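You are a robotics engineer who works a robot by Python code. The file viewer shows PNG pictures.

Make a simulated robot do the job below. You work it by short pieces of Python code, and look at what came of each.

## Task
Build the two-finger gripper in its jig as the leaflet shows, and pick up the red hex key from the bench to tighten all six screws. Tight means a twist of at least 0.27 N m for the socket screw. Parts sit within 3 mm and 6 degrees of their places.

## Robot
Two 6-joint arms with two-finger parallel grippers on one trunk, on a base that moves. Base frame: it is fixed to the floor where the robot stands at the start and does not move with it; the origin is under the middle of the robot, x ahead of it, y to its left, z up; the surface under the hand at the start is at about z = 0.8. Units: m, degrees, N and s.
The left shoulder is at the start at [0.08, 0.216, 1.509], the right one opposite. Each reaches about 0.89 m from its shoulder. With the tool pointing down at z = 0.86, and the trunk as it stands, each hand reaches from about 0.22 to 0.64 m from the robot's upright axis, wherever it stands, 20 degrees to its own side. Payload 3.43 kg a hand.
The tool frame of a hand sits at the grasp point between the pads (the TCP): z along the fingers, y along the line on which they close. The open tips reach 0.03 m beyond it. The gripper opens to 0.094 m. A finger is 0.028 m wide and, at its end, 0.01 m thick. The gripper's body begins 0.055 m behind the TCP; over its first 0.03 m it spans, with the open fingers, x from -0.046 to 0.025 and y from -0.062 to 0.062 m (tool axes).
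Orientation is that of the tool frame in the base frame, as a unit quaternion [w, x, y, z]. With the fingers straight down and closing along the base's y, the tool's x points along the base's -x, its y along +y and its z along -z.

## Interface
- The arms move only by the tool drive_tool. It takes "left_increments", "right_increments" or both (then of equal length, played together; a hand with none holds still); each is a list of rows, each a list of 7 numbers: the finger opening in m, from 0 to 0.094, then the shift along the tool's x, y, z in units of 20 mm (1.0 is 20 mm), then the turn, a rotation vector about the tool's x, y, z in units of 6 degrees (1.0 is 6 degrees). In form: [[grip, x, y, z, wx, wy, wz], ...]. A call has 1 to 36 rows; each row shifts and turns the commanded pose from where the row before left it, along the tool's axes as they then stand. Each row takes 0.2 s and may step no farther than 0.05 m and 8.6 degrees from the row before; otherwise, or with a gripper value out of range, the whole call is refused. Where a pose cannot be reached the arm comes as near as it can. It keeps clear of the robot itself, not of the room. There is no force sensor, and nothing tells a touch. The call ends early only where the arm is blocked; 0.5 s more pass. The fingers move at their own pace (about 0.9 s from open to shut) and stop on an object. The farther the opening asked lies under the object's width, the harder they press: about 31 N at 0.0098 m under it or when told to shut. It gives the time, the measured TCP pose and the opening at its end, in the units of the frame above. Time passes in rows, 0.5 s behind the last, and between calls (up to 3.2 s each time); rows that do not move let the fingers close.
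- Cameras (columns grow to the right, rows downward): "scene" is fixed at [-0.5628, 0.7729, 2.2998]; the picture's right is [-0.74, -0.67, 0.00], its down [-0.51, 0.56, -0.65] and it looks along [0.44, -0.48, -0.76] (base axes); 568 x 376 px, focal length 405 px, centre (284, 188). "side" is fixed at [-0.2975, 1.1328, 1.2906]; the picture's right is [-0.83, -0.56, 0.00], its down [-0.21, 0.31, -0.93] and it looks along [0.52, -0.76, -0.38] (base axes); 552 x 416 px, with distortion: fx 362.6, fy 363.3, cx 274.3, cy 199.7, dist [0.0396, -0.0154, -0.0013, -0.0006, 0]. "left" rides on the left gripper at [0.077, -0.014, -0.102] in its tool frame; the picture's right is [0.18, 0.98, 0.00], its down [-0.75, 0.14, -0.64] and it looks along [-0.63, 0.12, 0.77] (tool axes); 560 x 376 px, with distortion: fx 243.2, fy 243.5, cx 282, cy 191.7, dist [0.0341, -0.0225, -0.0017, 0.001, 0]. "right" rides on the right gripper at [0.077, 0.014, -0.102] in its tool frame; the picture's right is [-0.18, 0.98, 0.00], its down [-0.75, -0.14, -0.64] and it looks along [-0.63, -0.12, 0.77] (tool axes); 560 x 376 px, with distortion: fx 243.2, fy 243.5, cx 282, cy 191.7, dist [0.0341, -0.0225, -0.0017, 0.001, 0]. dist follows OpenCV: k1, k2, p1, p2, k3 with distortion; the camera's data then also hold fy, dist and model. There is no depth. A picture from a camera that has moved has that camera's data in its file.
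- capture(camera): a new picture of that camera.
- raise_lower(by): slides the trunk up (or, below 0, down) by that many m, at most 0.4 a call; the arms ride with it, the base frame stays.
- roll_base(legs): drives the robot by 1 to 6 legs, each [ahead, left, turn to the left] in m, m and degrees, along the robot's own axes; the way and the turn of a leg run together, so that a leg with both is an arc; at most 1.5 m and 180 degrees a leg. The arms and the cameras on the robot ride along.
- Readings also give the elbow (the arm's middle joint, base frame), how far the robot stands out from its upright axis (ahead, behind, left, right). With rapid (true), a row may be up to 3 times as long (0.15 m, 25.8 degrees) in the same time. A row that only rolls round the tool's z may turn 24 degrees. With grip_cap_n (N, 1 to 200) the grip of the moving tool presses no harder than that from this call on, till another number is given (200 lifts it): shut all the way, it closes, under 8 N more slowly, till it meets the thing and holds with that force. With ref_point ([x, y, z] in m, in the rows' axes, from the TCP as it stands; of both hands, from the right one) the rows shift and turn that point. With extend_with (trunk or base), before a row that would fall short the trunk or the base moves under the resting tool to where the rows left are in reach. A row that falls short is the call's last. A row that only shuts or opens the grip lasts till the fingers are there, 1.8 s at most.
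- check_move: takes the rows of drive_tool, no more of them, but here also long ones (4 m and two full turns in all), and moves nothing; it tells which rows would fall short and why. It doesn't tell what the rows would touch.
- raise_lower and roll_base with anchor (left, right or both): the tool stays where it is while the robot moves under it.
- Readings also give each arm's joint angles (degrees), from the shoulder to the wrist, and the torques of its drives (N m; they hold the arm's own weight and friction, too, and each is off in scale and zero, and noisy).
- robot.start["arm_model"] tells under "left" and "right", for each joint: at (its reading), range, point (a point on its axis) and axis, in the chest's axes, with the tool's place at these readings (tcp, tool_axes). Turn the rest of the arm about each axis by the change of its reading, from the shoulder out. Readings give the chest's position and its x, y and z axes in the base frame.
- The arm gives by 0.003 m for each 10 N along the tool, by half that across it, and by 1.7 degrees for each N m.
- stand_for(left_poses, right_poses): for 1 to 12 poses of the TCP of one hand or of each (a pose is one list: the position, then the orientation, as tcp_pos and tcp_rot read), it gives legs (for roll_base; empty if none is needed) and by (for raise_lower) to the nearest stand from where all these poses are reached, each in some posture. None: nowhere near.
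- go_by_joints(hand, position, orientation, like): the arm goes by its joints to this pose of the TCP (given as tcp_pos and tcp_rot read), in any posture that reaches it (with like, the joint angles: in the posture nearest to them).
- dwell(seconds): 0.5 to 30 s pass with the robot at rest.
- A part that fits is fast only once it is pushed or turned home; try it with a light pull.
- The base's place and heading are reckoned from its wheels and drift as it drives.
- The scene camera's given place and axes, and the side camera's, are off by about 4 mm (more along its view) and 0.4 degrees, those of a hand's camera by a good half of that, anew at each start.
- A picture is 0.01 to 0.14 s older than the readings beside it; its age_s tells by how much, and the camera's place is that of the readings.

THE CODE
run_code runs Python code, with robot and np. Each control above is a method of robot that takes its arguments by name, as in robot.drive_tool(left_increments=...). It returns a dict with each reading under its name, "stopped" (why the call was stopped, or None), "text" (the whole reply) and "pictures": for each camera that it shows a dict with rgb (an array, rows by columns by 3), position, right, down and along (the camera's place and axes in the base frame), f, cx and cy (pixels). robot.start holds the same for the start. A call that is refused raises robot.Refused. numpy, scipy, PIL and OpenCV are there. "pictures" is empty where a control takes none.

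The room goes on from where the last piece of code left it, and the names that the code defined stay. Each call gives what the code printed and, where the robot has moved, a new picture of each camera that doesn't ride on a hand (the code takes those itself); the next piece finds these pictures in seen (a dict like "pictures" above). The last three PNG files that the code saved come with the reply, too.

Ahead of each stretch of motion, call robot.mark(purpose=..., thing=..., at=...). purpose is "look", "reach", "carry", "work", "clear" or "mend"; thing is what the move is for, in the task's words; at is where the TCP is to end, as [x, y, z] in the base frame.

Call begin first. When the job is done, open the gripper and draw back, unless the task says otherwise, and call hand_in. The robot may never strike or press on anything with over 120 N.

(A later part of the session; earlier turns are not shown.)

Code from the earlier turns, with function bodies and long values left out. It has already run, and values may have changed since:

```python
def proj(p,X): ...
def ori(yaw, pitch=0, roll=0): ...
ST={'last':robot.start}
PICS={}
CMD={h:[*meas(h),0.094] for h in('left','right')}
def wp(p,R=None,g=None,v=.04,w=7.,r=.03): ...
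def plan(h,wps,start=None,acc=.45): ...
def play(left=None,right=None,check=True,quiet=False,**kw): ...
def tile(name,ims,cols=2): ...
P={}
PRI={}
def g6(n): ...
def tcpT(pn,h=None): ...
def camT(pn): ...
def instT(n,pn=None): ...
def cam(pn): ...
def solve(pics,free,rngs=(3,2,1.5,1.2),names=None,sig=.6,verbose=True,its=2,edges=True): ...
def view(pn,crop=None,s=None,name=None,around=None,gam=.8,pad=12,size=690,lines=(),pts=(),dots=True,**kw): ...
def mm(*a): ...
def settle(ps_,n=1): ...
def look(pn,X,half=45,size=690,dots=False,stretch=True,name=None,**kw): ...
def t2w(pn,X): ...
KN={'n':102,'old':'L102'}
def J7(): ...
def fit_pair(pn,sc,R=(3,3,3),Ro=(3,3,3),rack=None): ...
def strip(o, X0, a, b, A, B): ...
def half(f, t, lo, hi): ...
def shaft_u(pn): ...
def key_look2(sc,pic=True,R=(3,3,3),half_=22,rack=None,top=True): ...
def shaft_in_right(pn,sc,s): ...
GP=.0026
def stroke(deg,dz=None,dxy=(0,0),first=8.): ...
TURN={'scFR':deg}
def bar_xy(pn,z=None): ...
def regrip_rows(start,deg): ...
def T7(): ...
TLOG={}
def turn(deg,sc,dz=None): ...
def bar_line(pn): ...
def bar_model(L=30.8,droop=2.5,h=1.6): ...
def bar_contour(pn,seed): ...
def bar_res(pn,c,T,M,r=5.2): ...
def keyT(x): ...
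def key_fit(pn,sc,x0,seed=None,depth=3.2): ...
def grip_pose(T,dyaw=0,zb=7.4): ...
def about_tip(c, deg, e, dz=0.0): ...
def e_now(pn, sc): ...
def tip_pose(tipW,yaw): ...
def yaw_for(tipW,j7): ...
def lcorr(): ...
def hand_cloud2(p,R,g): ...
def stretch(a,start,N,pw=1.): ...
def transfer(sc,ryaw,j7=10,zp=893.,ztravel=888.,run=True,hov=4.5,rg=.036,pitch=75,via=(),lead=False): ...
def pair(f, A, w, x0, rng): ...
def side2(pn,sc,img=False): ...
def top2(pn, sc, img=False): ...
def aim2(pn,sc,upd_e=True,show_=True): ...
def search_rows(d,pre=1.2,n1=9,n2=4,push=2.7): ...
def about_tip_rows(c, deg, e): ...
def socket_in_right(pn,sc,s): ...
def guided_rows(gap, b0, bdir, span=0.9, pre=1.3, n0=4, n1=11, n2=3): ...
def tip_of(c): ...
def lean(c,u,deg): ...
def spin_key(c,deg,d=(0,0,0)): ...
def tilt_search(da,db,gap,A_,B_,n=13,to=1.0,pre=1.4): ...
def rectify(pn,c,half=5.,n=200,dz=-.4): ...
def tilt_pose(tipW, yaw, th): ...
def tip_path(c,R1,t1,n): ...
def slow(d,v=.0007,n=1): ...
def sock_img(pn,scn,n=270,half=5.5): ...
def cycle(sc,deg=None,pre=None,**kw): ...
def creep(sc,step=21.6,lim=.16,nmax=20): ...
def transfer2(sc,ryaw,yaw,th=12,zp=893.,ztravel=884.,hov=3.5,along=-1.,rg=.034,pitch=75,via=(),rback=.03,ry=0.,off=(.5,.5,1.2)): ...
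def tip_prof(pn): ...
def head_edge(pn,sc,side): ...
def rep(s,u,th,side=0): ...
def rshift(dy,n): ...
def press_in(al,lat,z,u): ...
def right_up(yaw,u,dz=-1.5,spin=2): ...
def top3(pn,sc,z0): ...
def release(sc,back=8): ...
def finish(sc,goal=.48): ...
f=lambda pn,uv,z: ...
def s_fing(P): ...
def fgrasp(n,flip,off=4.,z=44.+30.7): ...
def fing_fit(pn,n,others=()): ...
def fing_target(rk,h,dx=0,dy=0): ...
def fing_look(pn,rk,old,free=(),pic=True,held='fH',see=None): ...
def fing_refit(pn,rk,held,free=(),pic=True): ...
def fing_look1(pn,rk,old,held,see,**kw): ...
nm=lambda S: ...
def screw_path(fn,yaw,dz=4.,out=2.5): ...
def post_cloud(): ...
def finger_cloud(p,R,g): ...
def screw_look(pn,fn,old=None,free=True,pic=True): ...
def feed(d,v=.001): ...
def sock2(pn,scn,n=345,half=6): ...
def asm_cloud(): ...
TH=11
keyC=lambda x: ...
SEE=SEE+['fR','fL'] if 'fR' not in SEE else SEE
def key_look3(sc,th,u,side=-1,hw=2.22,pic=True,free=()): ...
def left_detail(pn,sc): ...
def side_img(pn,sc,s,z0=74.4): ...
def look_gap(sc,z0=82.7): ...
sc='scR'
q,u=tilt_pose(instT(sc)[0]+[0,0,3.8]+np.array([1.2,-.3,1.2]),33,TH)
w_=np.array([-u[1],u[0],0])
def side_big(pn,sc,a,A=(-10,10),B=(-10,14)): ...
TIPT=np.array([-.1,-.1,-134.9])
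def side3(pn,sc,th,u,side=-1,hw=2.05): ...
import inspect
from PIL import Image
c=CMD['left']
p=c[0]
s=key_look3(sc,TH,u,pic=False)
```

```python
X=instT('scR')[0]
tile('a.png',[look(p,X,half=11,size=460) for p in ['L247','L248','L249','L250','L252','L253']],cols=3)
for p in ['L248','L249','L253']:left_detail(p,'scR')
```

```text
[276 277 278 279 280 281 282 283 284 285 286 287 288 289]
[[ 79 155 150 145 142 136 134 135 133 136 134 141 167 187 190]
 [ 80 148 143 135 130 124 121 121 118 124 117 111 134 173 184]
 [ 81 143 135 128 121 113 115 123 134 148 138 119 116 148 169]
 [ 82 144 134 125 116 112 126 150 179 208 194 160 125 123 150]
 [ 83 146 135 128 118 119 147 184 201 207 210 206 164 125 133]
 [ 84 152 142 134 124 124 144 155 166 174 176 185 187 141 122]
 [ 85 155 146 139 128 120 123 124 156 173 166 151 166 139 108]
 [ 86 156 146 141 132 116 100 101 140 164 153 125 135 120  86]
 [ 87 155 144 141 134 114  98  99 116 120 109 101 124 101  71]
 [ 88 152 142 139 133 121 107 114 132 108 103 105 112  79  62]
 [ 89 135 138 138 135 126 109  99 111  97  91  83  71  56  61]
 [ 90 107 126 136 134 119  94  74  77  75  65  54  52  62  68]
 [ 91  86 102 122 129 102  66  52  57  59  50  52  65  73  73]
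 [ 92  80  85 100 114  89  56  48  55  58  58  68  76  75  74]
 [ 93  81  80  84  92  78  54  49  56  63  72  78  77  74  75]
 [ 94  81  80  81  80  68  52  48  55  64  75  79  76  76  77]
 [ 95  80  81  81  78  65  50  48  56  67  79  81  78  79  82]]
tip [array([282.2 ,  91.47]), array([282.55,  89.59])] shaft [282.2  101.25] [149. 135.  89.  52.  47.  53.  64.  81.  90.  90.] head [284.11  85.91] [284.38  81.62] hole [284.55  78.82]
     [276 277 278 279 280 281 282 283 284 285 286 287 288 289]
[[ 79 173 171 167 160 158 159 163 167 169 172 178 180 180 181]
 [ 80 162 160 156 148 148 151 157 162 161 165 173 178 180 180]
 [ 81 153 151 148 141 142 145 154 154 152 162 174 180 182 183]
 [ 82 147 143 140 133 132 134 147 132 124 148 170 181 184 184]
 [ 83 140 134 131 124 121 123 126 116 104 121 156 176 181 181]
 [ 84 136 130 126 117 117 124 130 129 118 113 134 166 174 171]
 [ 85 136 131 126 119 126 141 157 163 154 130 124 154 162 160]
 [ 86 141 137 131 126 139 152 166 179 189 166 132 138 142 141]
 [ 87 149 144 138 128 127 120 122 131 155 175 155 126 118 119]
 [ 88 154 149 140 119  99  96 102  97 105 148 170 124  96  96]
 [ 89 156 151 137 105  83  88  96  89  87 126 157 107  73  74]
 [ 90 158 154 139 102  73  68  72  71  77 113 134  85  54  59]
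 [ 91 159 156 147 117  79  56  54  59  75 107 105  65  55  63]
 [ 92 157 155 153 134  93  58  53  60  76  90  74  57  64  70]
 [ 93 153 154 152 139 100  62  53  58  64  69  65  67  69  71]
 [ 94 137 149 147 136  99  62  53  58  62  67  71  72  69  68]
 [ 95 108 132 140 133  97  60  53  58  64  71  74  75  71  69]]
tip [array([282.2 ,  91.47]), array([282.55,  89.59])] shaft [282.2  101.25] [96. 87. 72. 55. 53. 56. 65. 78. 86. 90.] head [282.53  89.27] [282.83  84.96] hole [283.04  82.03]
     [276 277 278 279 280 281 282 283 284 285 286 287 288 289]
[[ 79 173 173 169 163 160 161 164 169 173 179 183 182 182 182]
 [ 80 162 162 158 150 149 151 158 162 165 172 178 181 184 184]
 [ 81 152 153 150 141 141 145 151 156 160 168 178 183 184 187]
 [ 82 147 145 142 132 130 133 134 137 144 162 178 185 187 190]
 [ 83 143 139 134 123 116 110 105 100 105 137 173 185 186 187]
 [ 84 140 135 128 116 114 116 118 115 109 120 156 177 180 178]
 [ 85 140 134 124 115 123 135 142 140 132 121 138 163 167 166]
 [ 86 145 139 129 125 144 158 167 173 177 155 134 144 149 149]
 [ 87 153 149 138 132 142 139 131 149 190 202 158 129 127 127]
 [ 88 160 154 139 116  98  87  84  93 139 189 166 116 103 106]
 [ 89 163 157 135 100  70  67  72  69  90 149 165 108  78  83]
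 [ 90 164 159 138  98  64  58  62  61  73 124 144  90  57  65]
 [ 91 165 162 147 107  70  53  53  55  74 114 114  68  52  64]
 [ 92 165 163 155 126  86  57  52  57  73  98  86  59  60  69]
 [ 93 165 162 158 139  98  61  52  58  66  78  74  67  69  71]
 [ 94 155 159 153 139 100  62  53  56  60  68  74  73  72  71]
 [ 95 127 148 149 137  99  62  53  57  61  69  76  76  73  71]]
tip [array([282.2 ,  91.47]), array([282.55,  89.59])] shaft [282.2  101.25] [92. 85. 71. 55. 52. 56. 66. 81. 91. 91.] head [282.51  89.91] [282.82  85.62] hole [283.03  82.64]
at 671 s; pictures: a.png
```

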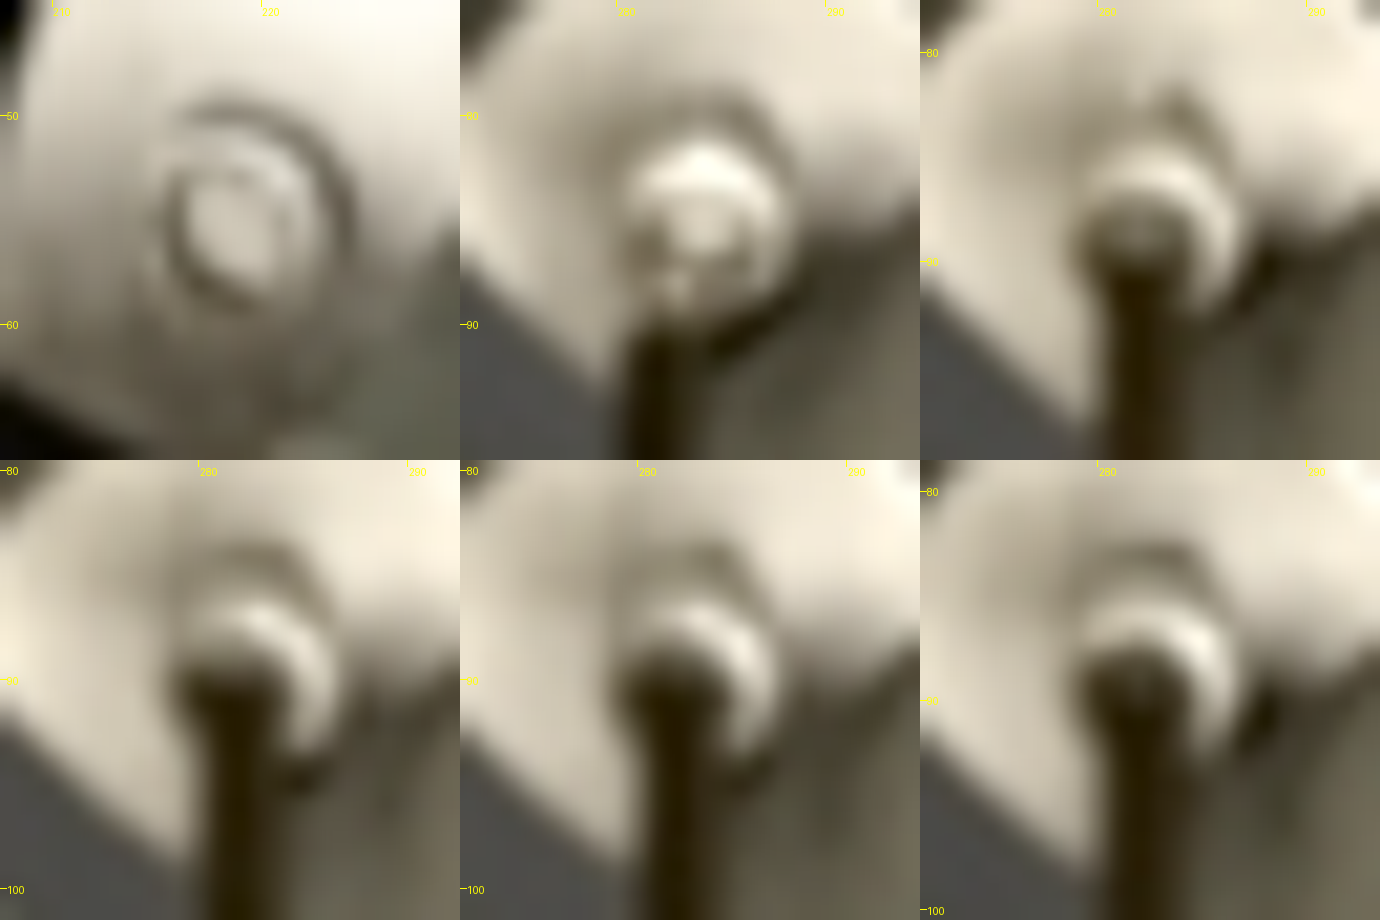

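```python
for i in range(232,254):
    p='L%d'%i
    if p in PICS and 'cmd' in PICS[p]:
        c=PICS[p]['cmd'];t=t2w(p,TIPT);print(p,'tip',t.round(2),'cmd tip',tip_of(c).round(2),'tilt',np.degrees(np.arccos(-c[1][2,2])).round(1),'yaw',np.degrees(np.arctan2(-c[1][1,0],-c[1][0,0])).round(1), PICS[p].get('tcp',[None])[0] if 'tcp' in PICS[p] else '')
print(instT('scL')[0],instT('scR')[0],PICS['L253'].keys())
```

```text
L232 tip [391.6   34.22 894.2 ] cmd tip [393.19  33.63 894.55] tilt 11.0 yaw 18.0 [0.3674 0.0262 1.0268]
L233 tip [392.17  34.49 893.37] cmd tip [393.58  33.55 893.25] tilt 11.0 yaw 18.0 [0.3689 0.0268 1.0272]
L234 tip [391.78  33.81 892.26] cmd tip [393.36  33.27 891.65] tilt 11.0 yaw 18.0 [0.3671 0.0246 1.0254]
L235 tip [391.6   33.08 892.18] cmd tip [391.36  32.62 889.85] tilt 11.0 yaw 18.0 [0.365  0.0245 1.0244]
L236 tip [392.22  33.8  892.67] cmd tip [394.5   33.96 892.25] tilt 11.0 yaw 18.0 [0.3684 0.0274 1.025 ]
L237 tip [392.32  33.91 892.94] cmd tip [395.36  34.23 892.05] tilt 11.0 yaw 18.0 [0.3685 0.0274 1.025 ]
L238 tip [393.79  35.11 892.52] cmd tip [395.07  34.14 893.65] tilt 11.0 yaw 18.0 [0.37   0.0281 1.0246]
L239 tip [393.35  33.99 892.54] cmd tip [394.78  33.42 892.85] tilt 11.0 yaw 18.0 [0.3699 0.0254 1.0251]
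L240 tip [392.15  34.2  890.92] cmd tip [393.04  33.27 890.65] tilt 11.0 yaw 18.0 [0.3674 0.0265 1.024 ]
L241 tip [393.34  33.97 888.46] cmd tip [394.32  33.65 888.19] tilt 0.0 yaw 16.0 [0.3933 0.0332 1.0238]
L242 tip [391.34  35.09 888.39] cmd tip [393.12  33.83 888.19] tilt 0.0 yaw 158.7 [0.3903 0.0334 1.0232]
L243 tip [393.62  33.55 887.08] cmd tip [392.82  33.33 888.43] tilt 0.0 yaw 158.3 [0.3923 0.0338 1.0235]
L244 tip [393.1   33.92 886.03] cmd tip [392.82  33.33 887.67] tilt 0.0 yaw 158.5 [0.3915 0.0338 1.0213]
L245 tip [391.99  34.92 885.22] cmd tip [391.72  33.93 886.91] tilt 0.0 yaw 158.6 [0.391 0.034 1.021]
L246 tip [391.27  34.85 885.19] cmd tip [391.5   33.76 886.82] tilt 0.0 yaw 8.3 [0.391  0.0344 1.0206]
L247 tip [391.4   34.26 886.46] cmd tip [391.52  33.75 886.82] tilt 0.0 yaw 17.3 [0.3904 0.0332 1.0215]
L248 tip [393.01 -26.66 897.14] cmd tip [392.67 -27.57 897.15] tilt 11.0 yaw 33.0 [ 0.3699 -0.0404  1.0288]
L249 tip [392.16 -25.7  890.89] cmd tip [391.17 -27.04 891.55] tilt 11.0 yaw 33.0 [ 0.3697 -0.0408  1.0232]
L250 tip [391.03 -26.7  890.88] cmd tip [390.46 -27.5  890.45] tilt 11.0 yaw 33.0 [ 0.3702 -0.0412  1.0247]
L251 tip [391.08 -26.63 890.81] cmd tip [390.46 -27.5  890.45] tilt 11.0 yaw 33.0 [ 0.3702 -0.0412  1.0247]
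L252 tip [391.13 -26.78 890.91] cmd tip [390.67 -27.36 889.45] tilt 11.0 yaw 33.0 [ 0.37   -0.0415  1.0246]
L253 tip [391.71 -26.12 890.89] cmd tip [391.42 -26.69 889.45] tilt 11.0 yaw 33.0 [ 0.3701 -0.041   1.0247]
[392.0638  34.5848 886.7578] [390.7259 -26.7098 890.1531] dict_keys(['position', 'right', 'down', 'along', 'f', 'cx', 'cy', 'fy', 'dist', 'model', 'age_s', 'rgb', 'cam', 'tcp', 'grip', 'other', 'ogrip', 'cmd', 'mate', 'see', 'T0', 'F', 'houseT'])
at 671 s; pictures: none, as the robot has not moved
```

```python
c=CMD['left'];p=c[0]
play(left=settle(plan('left',[wp(p+mm(u*1.9+[0,0,-.2]),v=.0006,r=0),wp(p+mm(u*2.0+[0,0,-1.1]),v=.0005)])),quiet=True)
s=key_look3(sc,TH,u,pic=False);pn='L%d'%KN['n']
tile('a.png',[look(pn,instT(sc)[0],half=11,size=600),Image.fromarray(side_big(pn,sc,s['a']))])
```

```text
L254 fit along 0.11 lat 0.43 z 0.25 (on a 0.40) | side {'dx': 0.1, 'xh': 0.54, 'wh': 8.3, 'ws': 4.39, 'top': 84.32, 'gap': 1.54} | tip-cmd [1.05 0.76 2.05] J7 77.5 T [8.13 4.72 0.04] w 0.0155 0.0809
at 672 s; pictures: scene, side, a.png
```

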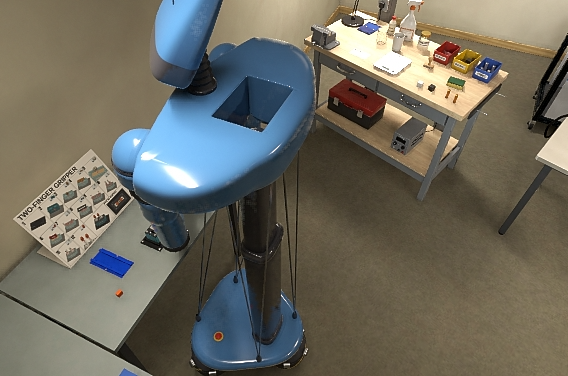

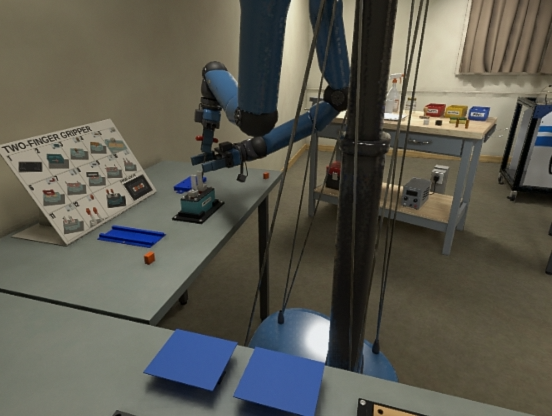

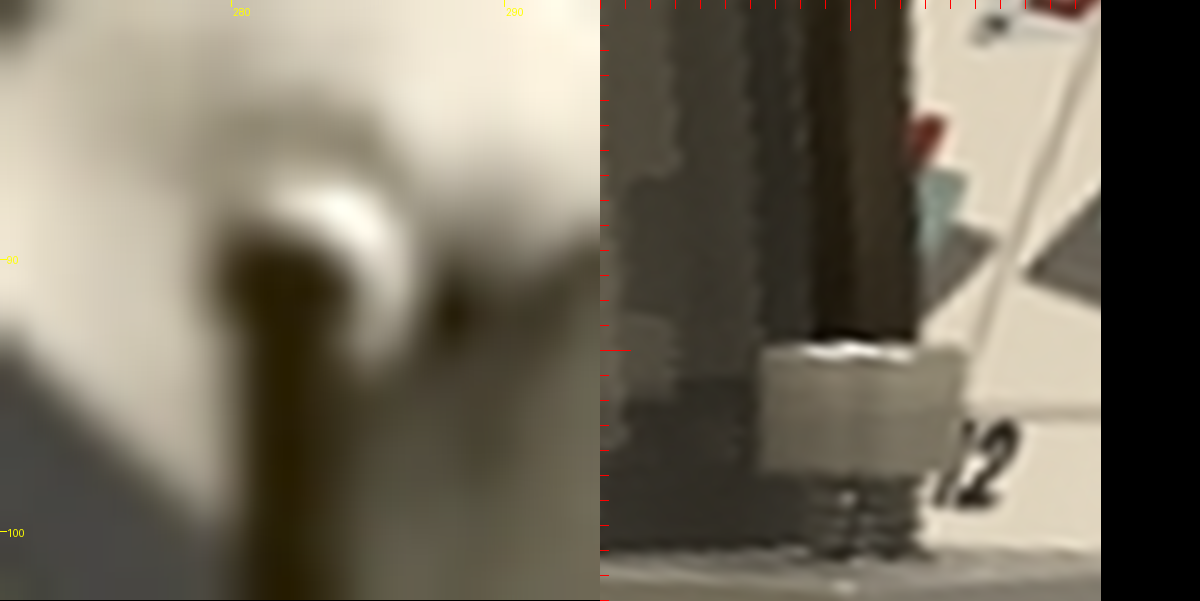

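```python
c=CMD['left']
play(left=[spin_key(c,-d,d=w_*.25*d/11) for d in (3.5,7.5,11)]+[spin_key(c,-11,d=w_*.25+[0,0,-.5])]*2,quiet=True)
s=key_look3(sc,TH,u,pic=False);pn='L%d'%KN['n']
tile('a.png',[look(pn,instT(sc)[0],half=11,size=600),Image.fromarray(side_big(pn,sc,s['a']))])
```

```text
L255 fit along 2.10 lat 0.42 z -1.10 (on a 0.01) | side {'dx': 0.03, 'xh': 0.68, 'wh': 8.24, 'ws': 4.02, 'top': 83.58, 'gap': 1.43} | tip-cmd [-0.13 -0.34  1.2 ] J7 87.7 T [8.85 6.07 0.43] w 0.0157 0.0809
at 673 s; pictures: scene, side, a.png
```

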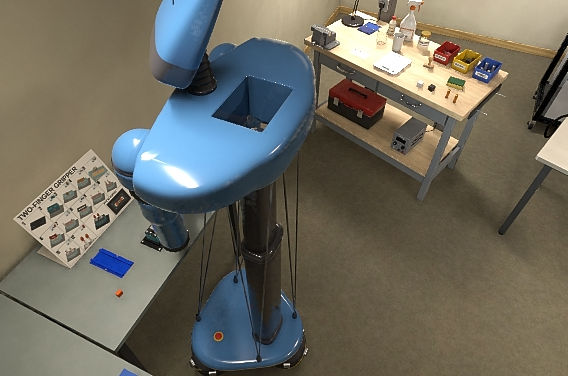

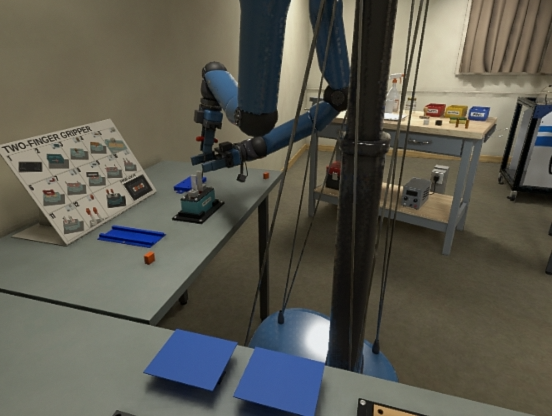

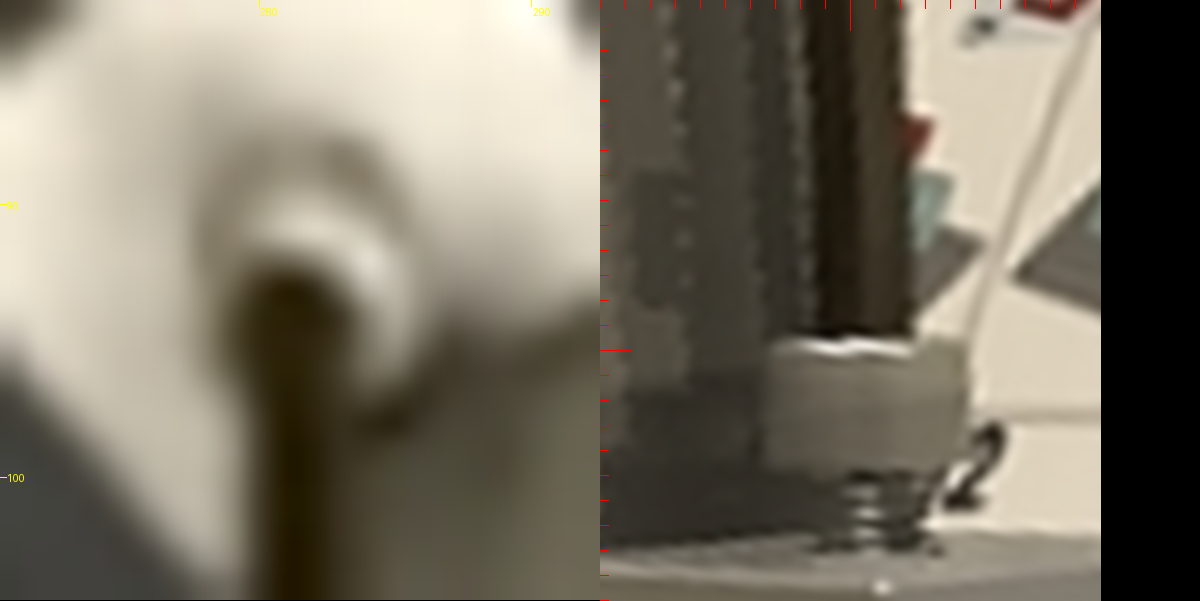

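```python
print({k:PRI[k] for k in PRI if k.startswith('fR.')})
pn='L255';o=pn+'o';f0=g6('fR').copy()
sv={k:PRI[k] for k in PRI if k.startswith('fR.')}
for k,sg in zip('xyzabc',[2,2,1,6,5,5]):PRI['fR.'+k]=(sv['fR.'+k][0],sg)
solve([pn,o],[pn,o,'house','fR'],rngs=(3,2,1.5,1.2),names=[x for x in SEE if x!=sc],verbose=False)
print(f0,g6('fR'),g6('house'))
X=instT('scR')[0]
tile('a.png',[look('L254o',X,half=70),look(o,X,half=70),look('L254',X,half=40),look(pn,X,half=40)],cols=2)
```

```text
{'fR.x': (0.5, 1.0), 'fR.y': (-31.7, 1.0), 'fR.z': (60.55, 0.15), 'fR.a': (180, 4.0), 'fR.b': (0, 0.2), 'fR.c': (0, 0.2)}
[ -0.1881 -30.2563  60.6325 179.8562   0.1241  -0.1246] [  1.473  -29.0152  60.106  182.1106   1.99    -0.761 ] [ 0.3199  0.3351  0.0155  0.6769 -0.001  -0.0005]
at 673 s; pictures: a.png
```

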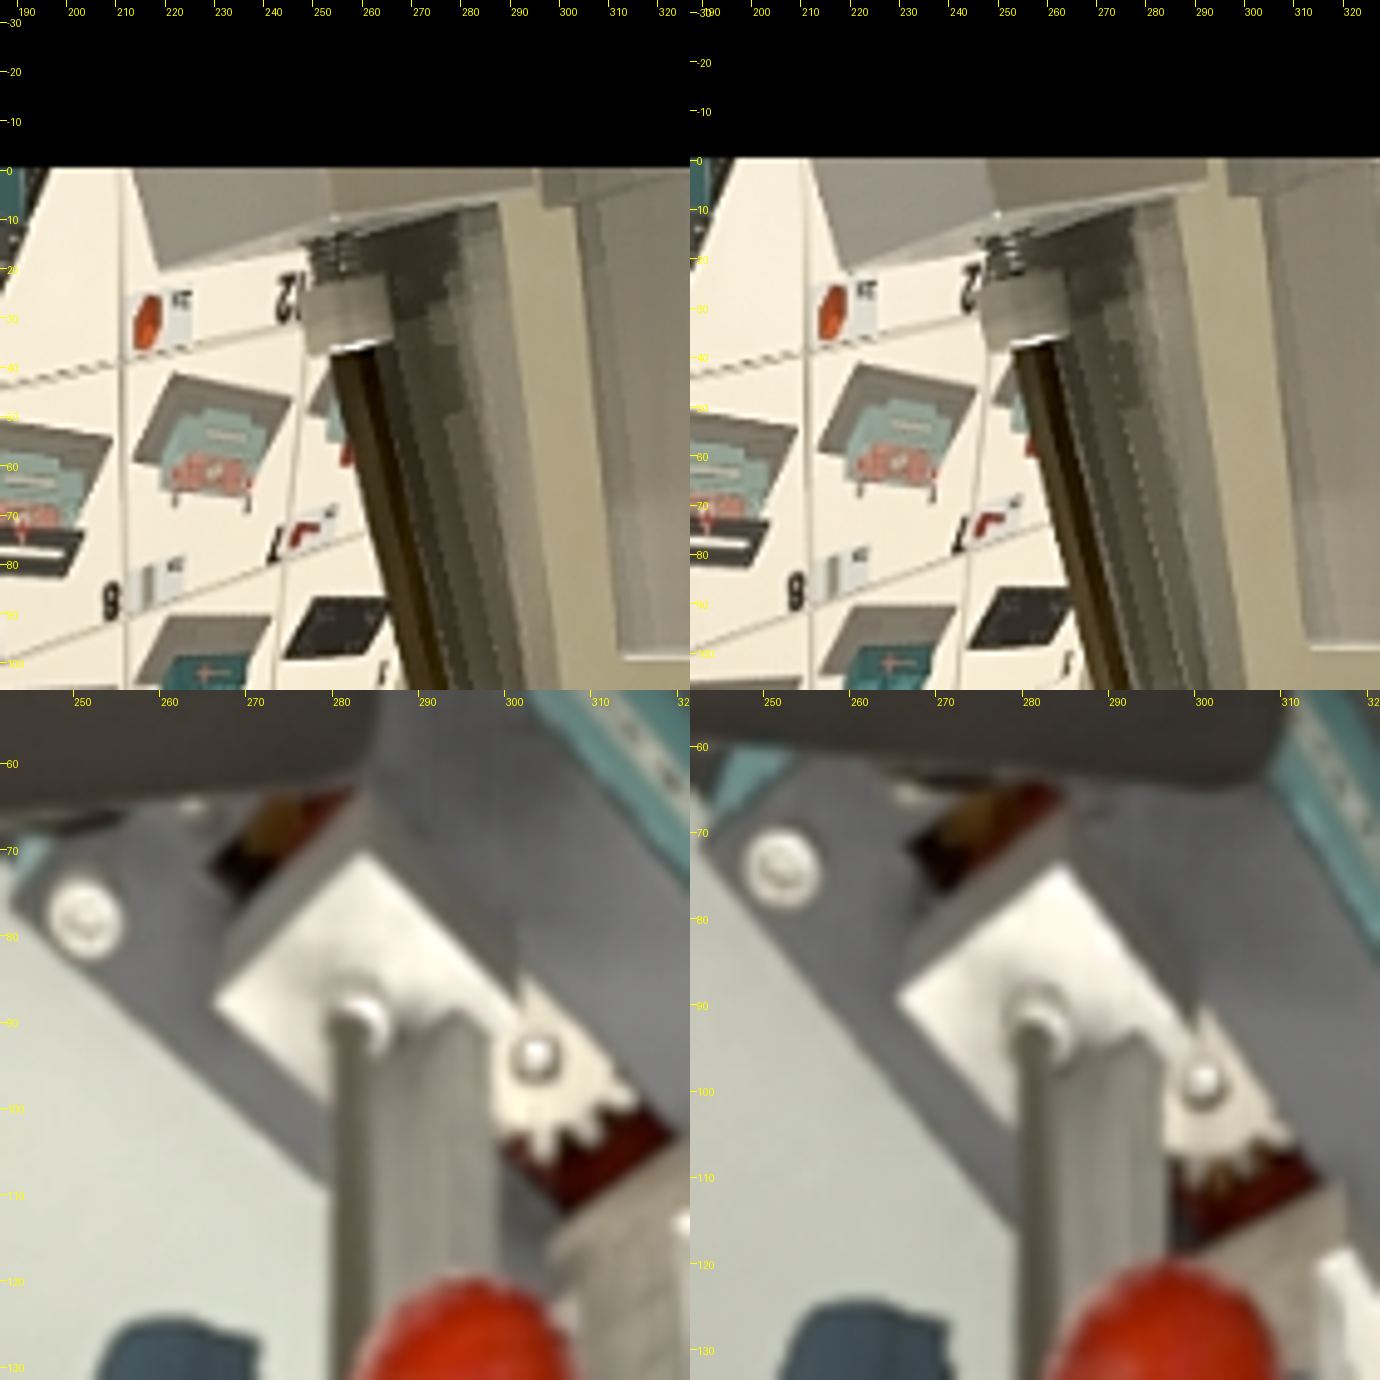

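```python
PRI.update(sv)
for k,v in zip('xyzabc',f0):P['fR.'+k]=v
for k,v in zip('xyzabc',[0.284,0.5707,0.0133,-0.4268,0,0]):P['house.'+k]=v
c=CMD['left'];S0=instT('scR')[0];t1=np.r_[S0[:2]+[-.3,-1.1],tip_of(c)[2]-2.0];print(tip_of(c),t1)
play(left=settle(tip_path(c,ori(42),t1,5)),quiet=True)
s=key_look3(sc,0,u,pic=False);pn='L%d'%KN['n']
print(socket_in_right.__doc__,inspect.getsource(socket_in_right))
tile('a.png',[look(pn,instT(sc)[0],half=25,size=600),Image.fromarray(side_big(pn,sc,s['a']))])
```

```text
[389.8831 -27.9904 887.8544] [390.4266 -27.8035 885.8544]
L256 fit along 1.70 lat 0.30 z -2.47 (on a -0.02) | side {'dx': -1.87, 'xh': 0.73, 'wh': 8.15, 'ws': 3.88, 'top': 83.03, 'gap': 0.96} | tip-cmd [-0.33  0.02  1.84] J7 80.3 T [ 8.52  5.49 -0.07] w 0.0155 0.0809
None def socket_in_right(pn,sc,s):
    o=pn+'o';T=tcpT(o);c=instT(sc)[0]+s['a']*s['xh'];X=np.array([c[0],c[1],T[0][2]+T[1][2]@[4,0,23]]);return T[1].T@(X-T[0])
at 675 s; pictures: scene, side, a.png
```

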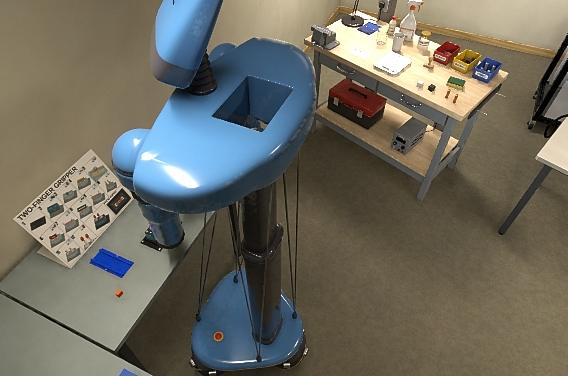

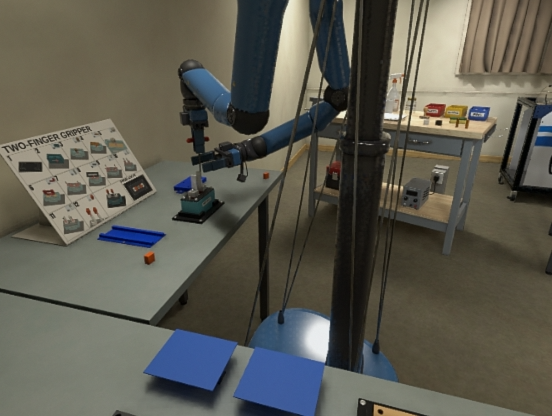

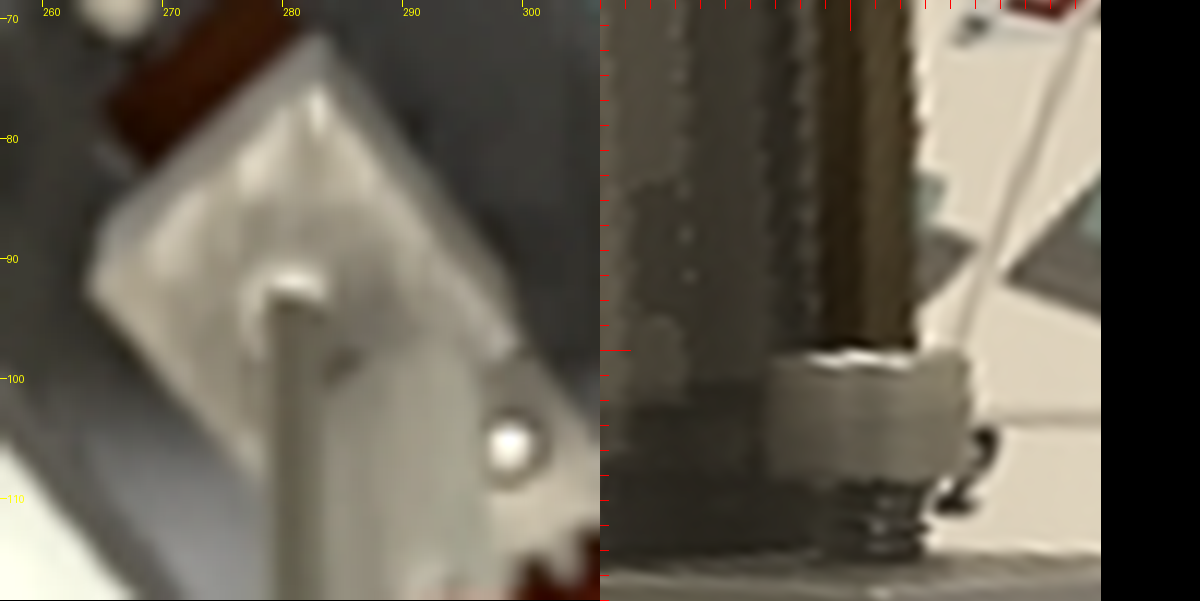

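```python
o=pn+'o';T=tcpT(o);t=t2w(pn,TIPT);X=np.array([t[0],t[1],T[0][2]+T[1][2]@[4,0,23]]);print(T[1].T@(X-T[0]),socket_in_right(pn,sc,s),t,tcpT(pn)[0],CMD['left'][0]*1e3,S0)
print(TLOG['scL'])
tile('a.png',[view(o,s=1.2,dots=False)])
```

```text
[ 4.0445  1.2032 22.534 ] [ 3.876   0.2678 24.1541] [390.0942 -27.788  887.6907] [ 390.4533  -27.0907 1022.5885] [ 390.434   -27.6622 1020.7544] [390.7266 -26.7035 890.1554]
[(578, -170.5, -0.06, 0.0156, np.float64(-0.56)), (938, -170.3, -0.06, 0.0156, np.float64(-0.48)), (1297, -170.6, 0.01, 0.0158, np.float64(-0.15)), (1361, 125.6, -0.02, 0.0158, np.float64(-0.28)), (1383, 104.1, 0.01, 0.0158, np.float64(-0.41)), (1404, 82.6, 0.04, 0.0158, np.float64(-0.28)), (1426, 60.9, -0.15, 0.0158, np.float64(-0.41)), (1448, 40.2, -0.49, 0.016, np.float64(-1.18))]
at 675 s; pictures: a.png
```

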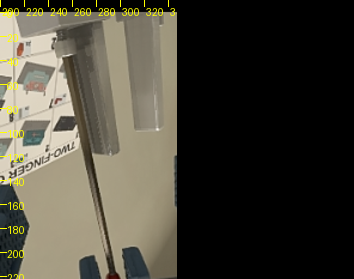

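```python
robot.mark(purpose='work',thing='right finger screw',at=list(CMD['left'][0]))
deg=J7()+170.5;a=stroke(deg,dz=-.6,dxy=(0.1,-.5));cr=CMD['right']
play(left=a,right=[[cr[0],cr[1],GP]]*len(a),quiet=True);TURN[sc]=deg
r=ST['last'];print(deg,J7(),T7(),r['left_gripper_width'],r['right_gripper_width'])
KN['obs_same']=False
s=key_look3(sc,0,u,pic=False);pn='L%d'%KN['n']
tile('a.png',[view(pn+'o',crop=(200,0,340,140),s=4.3,dots=False),Image.fromarray(side_big(pn,sc,s['a']))])
```

```text
250.8 -170.0 -0.03 0.0155 0.0041
L257 fit along -0.59 lat 1.44 z -4.67 (on a 1.52) | side {'dx': 0.02, 'xh': 0.32, 'wh': 8.14, 'ws': 4.39, 'top': 82.46, 'gap': 0.9} | tip-cmd [ 1.83 -0.17  0.25] J7 -170.0 T [ 7.27  4.4  -0.03] w 0.0155 0.0041
at 678 s; pictures: scene, side, a.png
```

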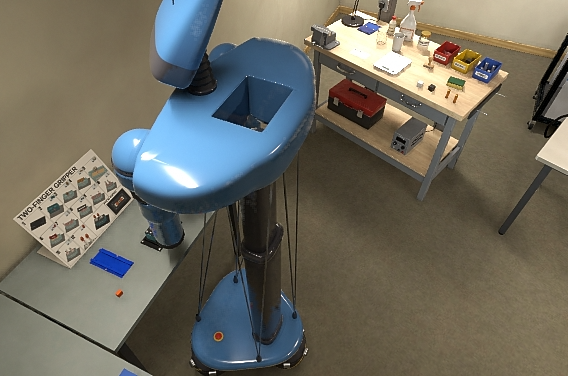

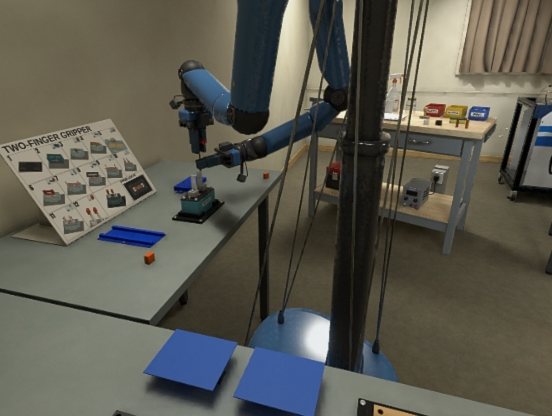

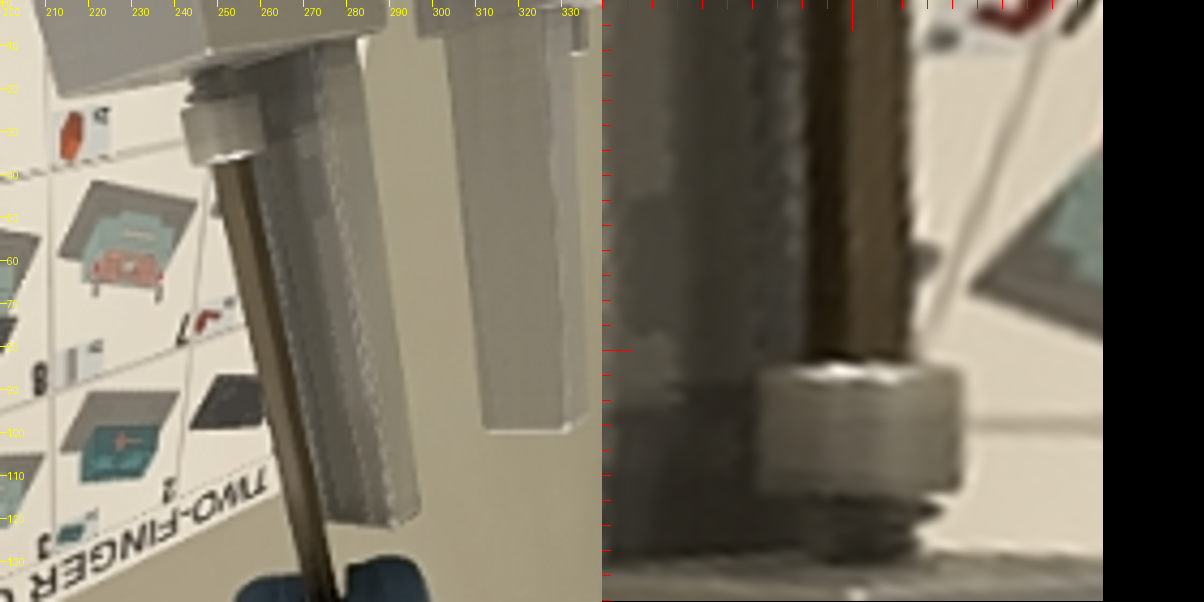

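```python
cycle(sc,pre=(0,0,0));cycle(sc,pre=(0,0,0))
SI=[];KN['obs_same']=True
s=look_gap(sc,83.0)
print(g6('fR'),g6('house'))
```

```text
regrip w 0.0155 T7 -0.06 J7 170.5
(611, -170.9, 0.03, 0.0154, np.float64(-0.01))
regrip w 0.0154 T7 -0.03 J7 170.8
(971, -170.6, -0.04, 0.0154, np.float64(-0.14))
L258 fit along 0.44 lat 0.78 z -5.45 (on a 0.69) | side {'dx': 0.3, 'xh': 1.38, 'wh': 8.22, 'ws': 4.36, 'top': 80.43, 'gap': 0.92} | tip-cmd [ 0.68 -0.26 -1.17] J7 -170.6 T [ 8.49  5.82 -0.04] w 0.0154 0.0041
971.2 [ 0.36 31.12 60.47 -0.9  -0.    0.07] [  0.27 -31.57  60.6  176.94  -0.18   0.12]
[  0.2741 -31.5669  60.5974 176.9403  -0.1829   0.1188] [ 0.8297 -0.2161  0.0256 -0.4032  0.0016 -0.0005]
at 698 s; pictures: scene, side, a.png
```

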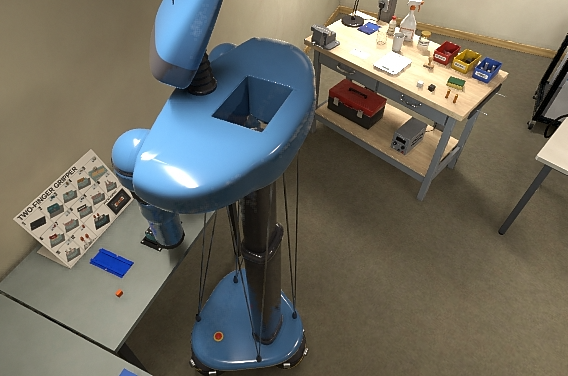

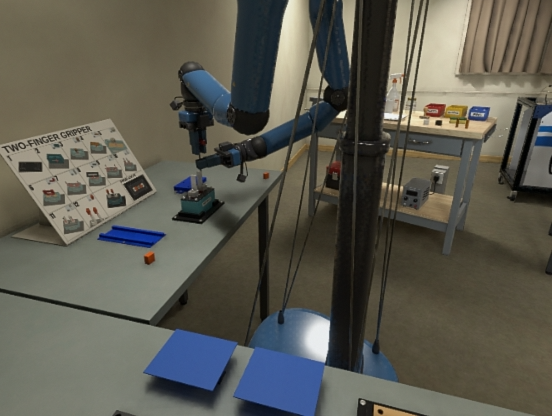

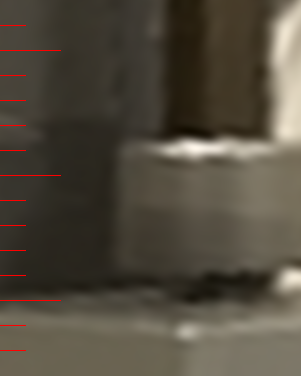

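```python
P['scR.y']=-31.5;P['scR.x']=0.2
ims=[]
for p in ['L253','L257','L258']:
    P['scR.z']=80.8;ims.append(side_big(p,sc,s['a'],A=(-8,9),B=(-9,5)))
Image.fromarray(np.hstack(ims)).save('a.png')
```

```text
at 698 s; pictures: a.png
```

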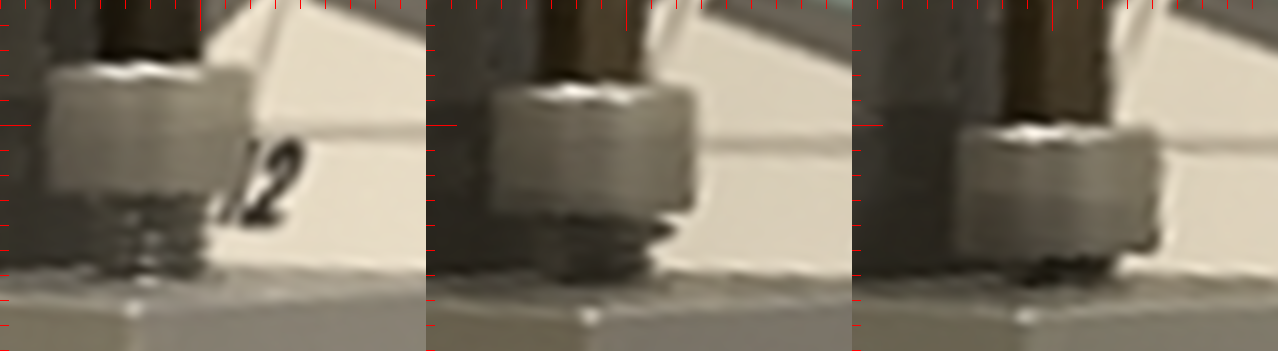

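```python
cycle(sc,deg=310,pre=(0,0,-.5),grip_cap_n=24)
s=look_gap(sc,83.0)
ims.append(side_big('L%d'%KN['n'],sc,s['a'],A=(-8,9),B=(-9,5)));Image.fromarray(np.hstack(ims[-3:])).save('a.png')
```

```text
regrip w 0.0155 T7 0.02 J7 170.6
(1300, -139.4, -0.06, 0.0157, np.float64(-0.32))
L259 fit along -0.96 lat 0.04 z -5.29 (on a 0.22) | side {'dx': -0.02, 'xh': 0.95, 'wh': 8.3, 'ws': 4.51, 'top': 80.33, 'gap': 1.1} | tip-cmd [ 1.86  0.09 -0.58] J7 -139.4 T [ 8.96  7.   -0.06] w 0.0157 0.0037
1300.1 [ 0.36 31.12 60.47 -0.9  -0.    0.07] [ -0.18 -32.83  60.7  176.64  -0.13   0.06]
at 709 s; pictures: scene, side, a.png
```

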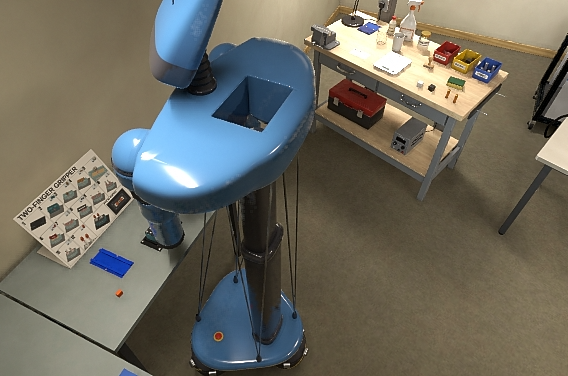

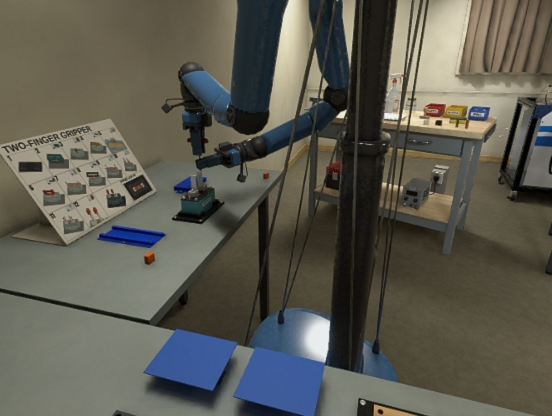

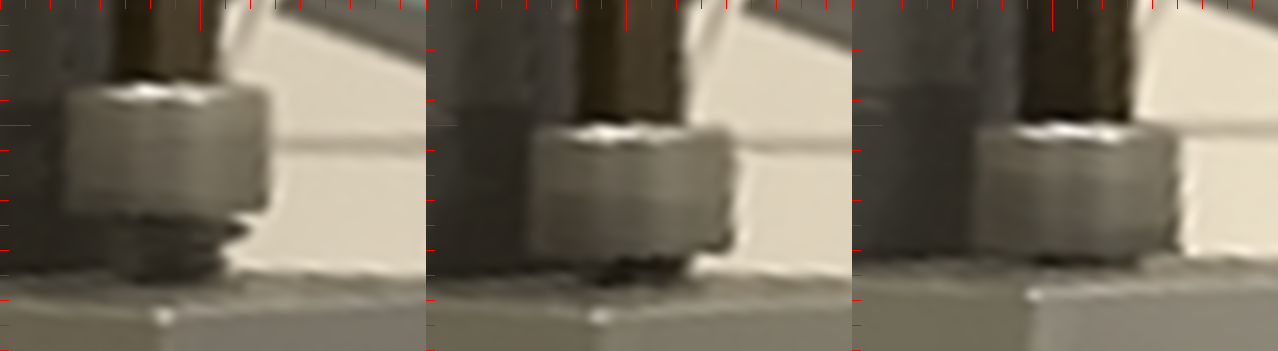

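```python
c=CMD['left'];c=[c[0]+mm(0,0,-.3),c[1],c[2]]
play(left=regrip_rows(c,175),quiet=True);TURN[sc]+=5
print('regrip w',ST['last']['left_gripper_width'],T7(),J7());assert ST['last']['left_gripper_width']<.0175
t=turn(68,sc)
if t<.16:print(creep(sc))
```

```text
regrip w 0.0158 0.01 35.6
(1373, -32.4, -0.03, 0.0157, np.float64(-0.42))
(1395, -54.2, -0.07, 0.0157, np.float64(-0.11))
(1416, -75.5, 0.0, 0.0157, np.float64(-0.28))
(1438, -96.8, -0.26, 0.0157, np.float64(-0.87))
True
at 719 s; pictures: scene, side
```

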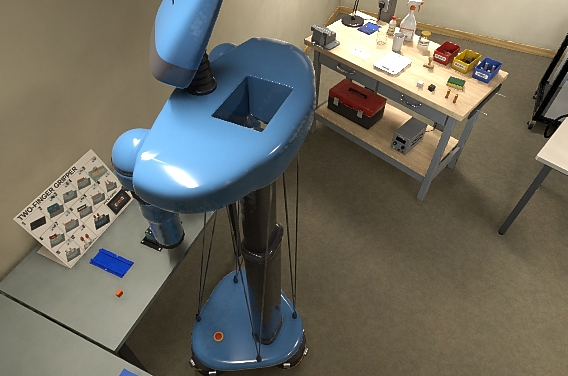

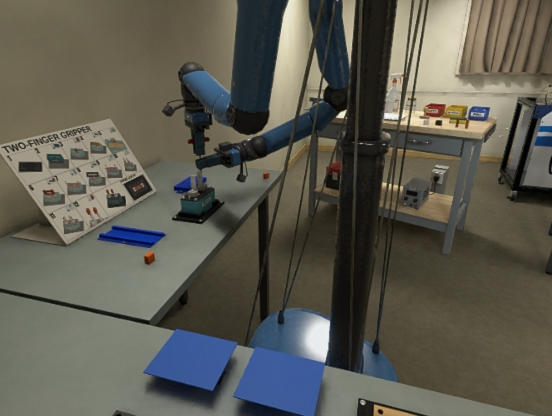

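```python
finish(sc)
s=look_gap(sc,83.0);pn='L%d'%KN['n']
tile('a.png',[look(pn,instT(sc)[0],half=50,size=600),look(pn+'o',instT(sc)[0]+[0,0,20],half=70,size=600)])
```

```text
(1449, -107.7, -0.4, 0.0158, np.float64(-0.84))
(1455, -113.2, -0.54, 0.0158, np.float64(-1.05))
L260 fit along -1.09 lat -0.55 z -5.05 (on a -0.35) | side {'dx': -0.05, 'xh': 0.77, 'wh': 8.37, 'ws': 4.4, 'top': 80.1, 'gap': 1.07} | tip-cmd [ 1.25 -0.03 -0.23] J7 -113.2 T [ 9.38  6.19 -0.54] w 0.0158 0.0037
1454.6999999999996 [ 0.36 31.12 60.47 -0.9  -0.    0.07] [ -0.39 -32.96  60.72 174.99  -0.04   0.01]
at 720 s; pictures: scene, side, a.png
```

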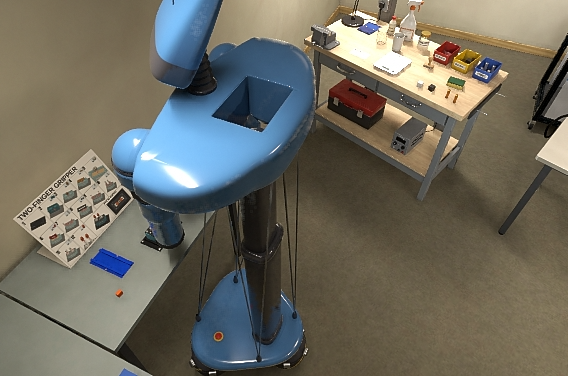

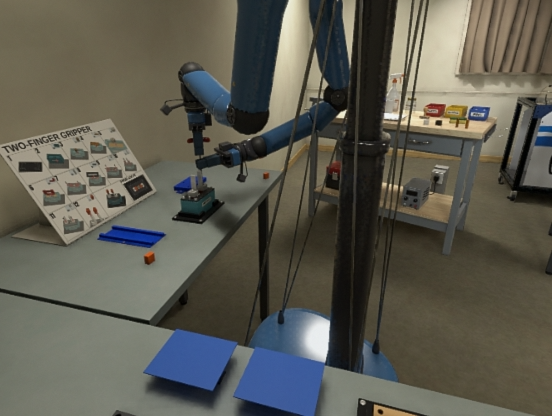

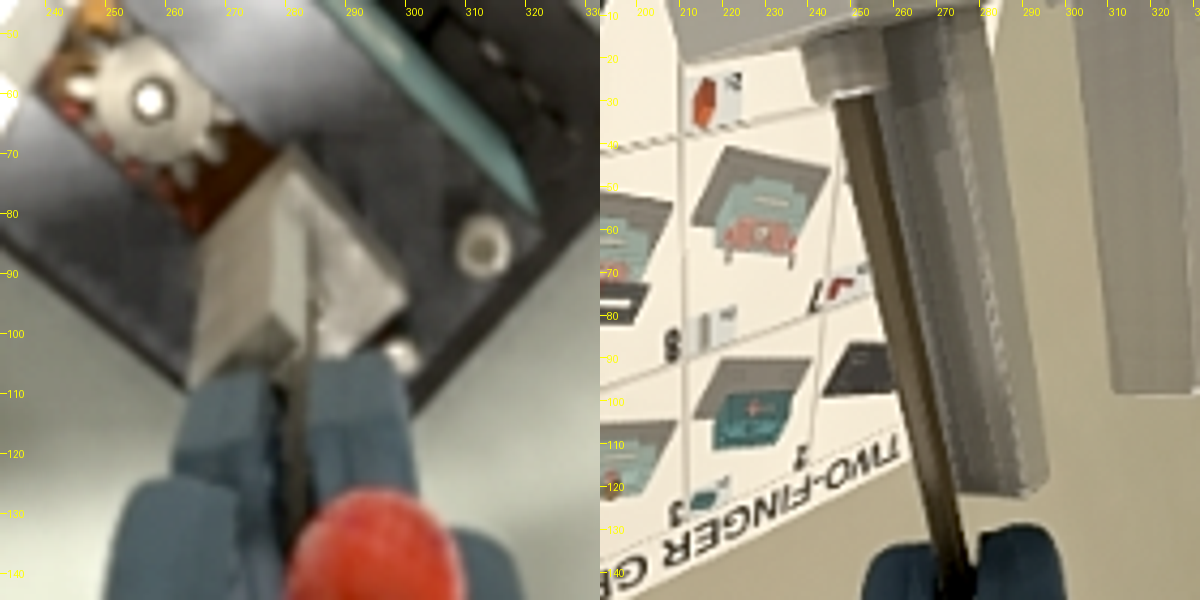

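```python
print(np.degrees(np.arctan2(-CMD['left'][1][1,0],-CMD['left'][1][0,0])),ST['last']['left_joint angles'],ST['last']['right_joint angles'])
PL=np.array([362,323,815.]);PR=np.array([280,-381,815.])
def vis(X):
    out=[]
    for pn in PICS:
        try:
            c=cam(pn);uv=proj(c,X/1e3);T=camT(pn);d=np.linalg.norm(T[0]-X);h,w=PICS[pn]['rgb'].shape[:2]
            if 12<uv[0]<w-12 and 12<uv[1]<h-12 and (X/1e3-np.array(c['position']))@np.array(c['along'])>0:
                p=PICS[pn]['rgb'][int(uv[1])-6:int(uv[1])+7,int(uv[0])-6:int(uv[0])+7].astype(float).reshape(-1,3);fr=((p[:,0]>1.5*p[:,2]+20)&(p[:,0]>1.25*p[:,1])).mean()
                if fr>.1:out.append((round(d),pn,round(fr,2),(T[0]-X).round(0)))
        except Exception as e:pass
    return sorted(out,key=lambda x:x[0])
for X in(PL,PR):
    for o_ in vis(X)[:14]:print(o_)
    print()
```

```text
-152.70000000000005 [-39.1, 8.1, 0.0, 100.9, 0.1, -108.9, -113.2] [-3.0, -21.5, 0.0, 84.0, 107.2, -49.1, -121.8]
(165, 'L30', np.float64(1.0), array([-78.,  65., 130.]))
(186, 'L29', np.float64(1.0), array([-81.,  64., 155.]))
(312, 'R194o', np.float64(0.98), array([ -41., -124.,  283.]))
(312, 'R195o', np.float64(0.98), array([ -41., -124.,  284.]))
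(312, 'R196o', np.float64(0.93), array([ -42., -124.,  284.]))
(312, 'R197o', np.float64(0.98), array([ -41., -124.,  284.]))
(312, 'R198o', np.float64(0.92), array([ -41., -124.,  284.]))
(312, 'R200o', np.float64(0.98), array([ -41., -124.,  284.]))
(313, 'R193o', np.float64(0.98), array([ -41., -124.,  284.]))
(313, 'R199o', np.float64(0.99), array([ -41., -124.,  284.]))
(313, 'L201', np.float64(1.0), array([ -41., -125.,  284.]))
(313, 'R203o', np.float64(0.98), array([ -40., -124.,  285.]))
(313, 'L207', np.float64(1.0), array([ -42., -125.,  284.]))
(313, 'L210', np.float64(1.0), array([ -41., -124.,  284.]))

(314, 'R35', np.float64(0.84), array([ 263., -103.,  136.]))
(321, 'R34', np.float64(0.98), array([264., -98., 154.]))
(352, 'R0', np.float64(0.8), array([-123.,  118.,  308.]))
(514, 'L259', np.float64(0.69), array([186., 372., 302.]))
(530, 'L260', np.float64(0.3), array([170., 401., 302.]))
(659, 'R37o', np.float64(0.39), array([ 99., 631., 164.]))
(659, 'R38o', np.float64(0.38), array([ 98., 631., 164.]))
(659, 'R43o', np.float64(0.39), array([ 98., 631., 164.]))
(659, 'R44o', np.float64(0.38), array([ 98., 631., 164.]))
(659, 'R45o', np.float64(0.37), array([ 98., 631., 164.]))
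(659, 'R46o', np.float64(0.4), array([ 97., 631., 164.]))
(659, 'R48o', np.float64(0.38), array([ 97., 631., 164.]))
(659, 'R49o', np.float64(0.38), array([ 98., 631., 164.]))
(659, 'R50o', np.float64(0.39), array([ 97., 631., 164.]))
at 720 s; pictures: none, as the robot has not moved
```

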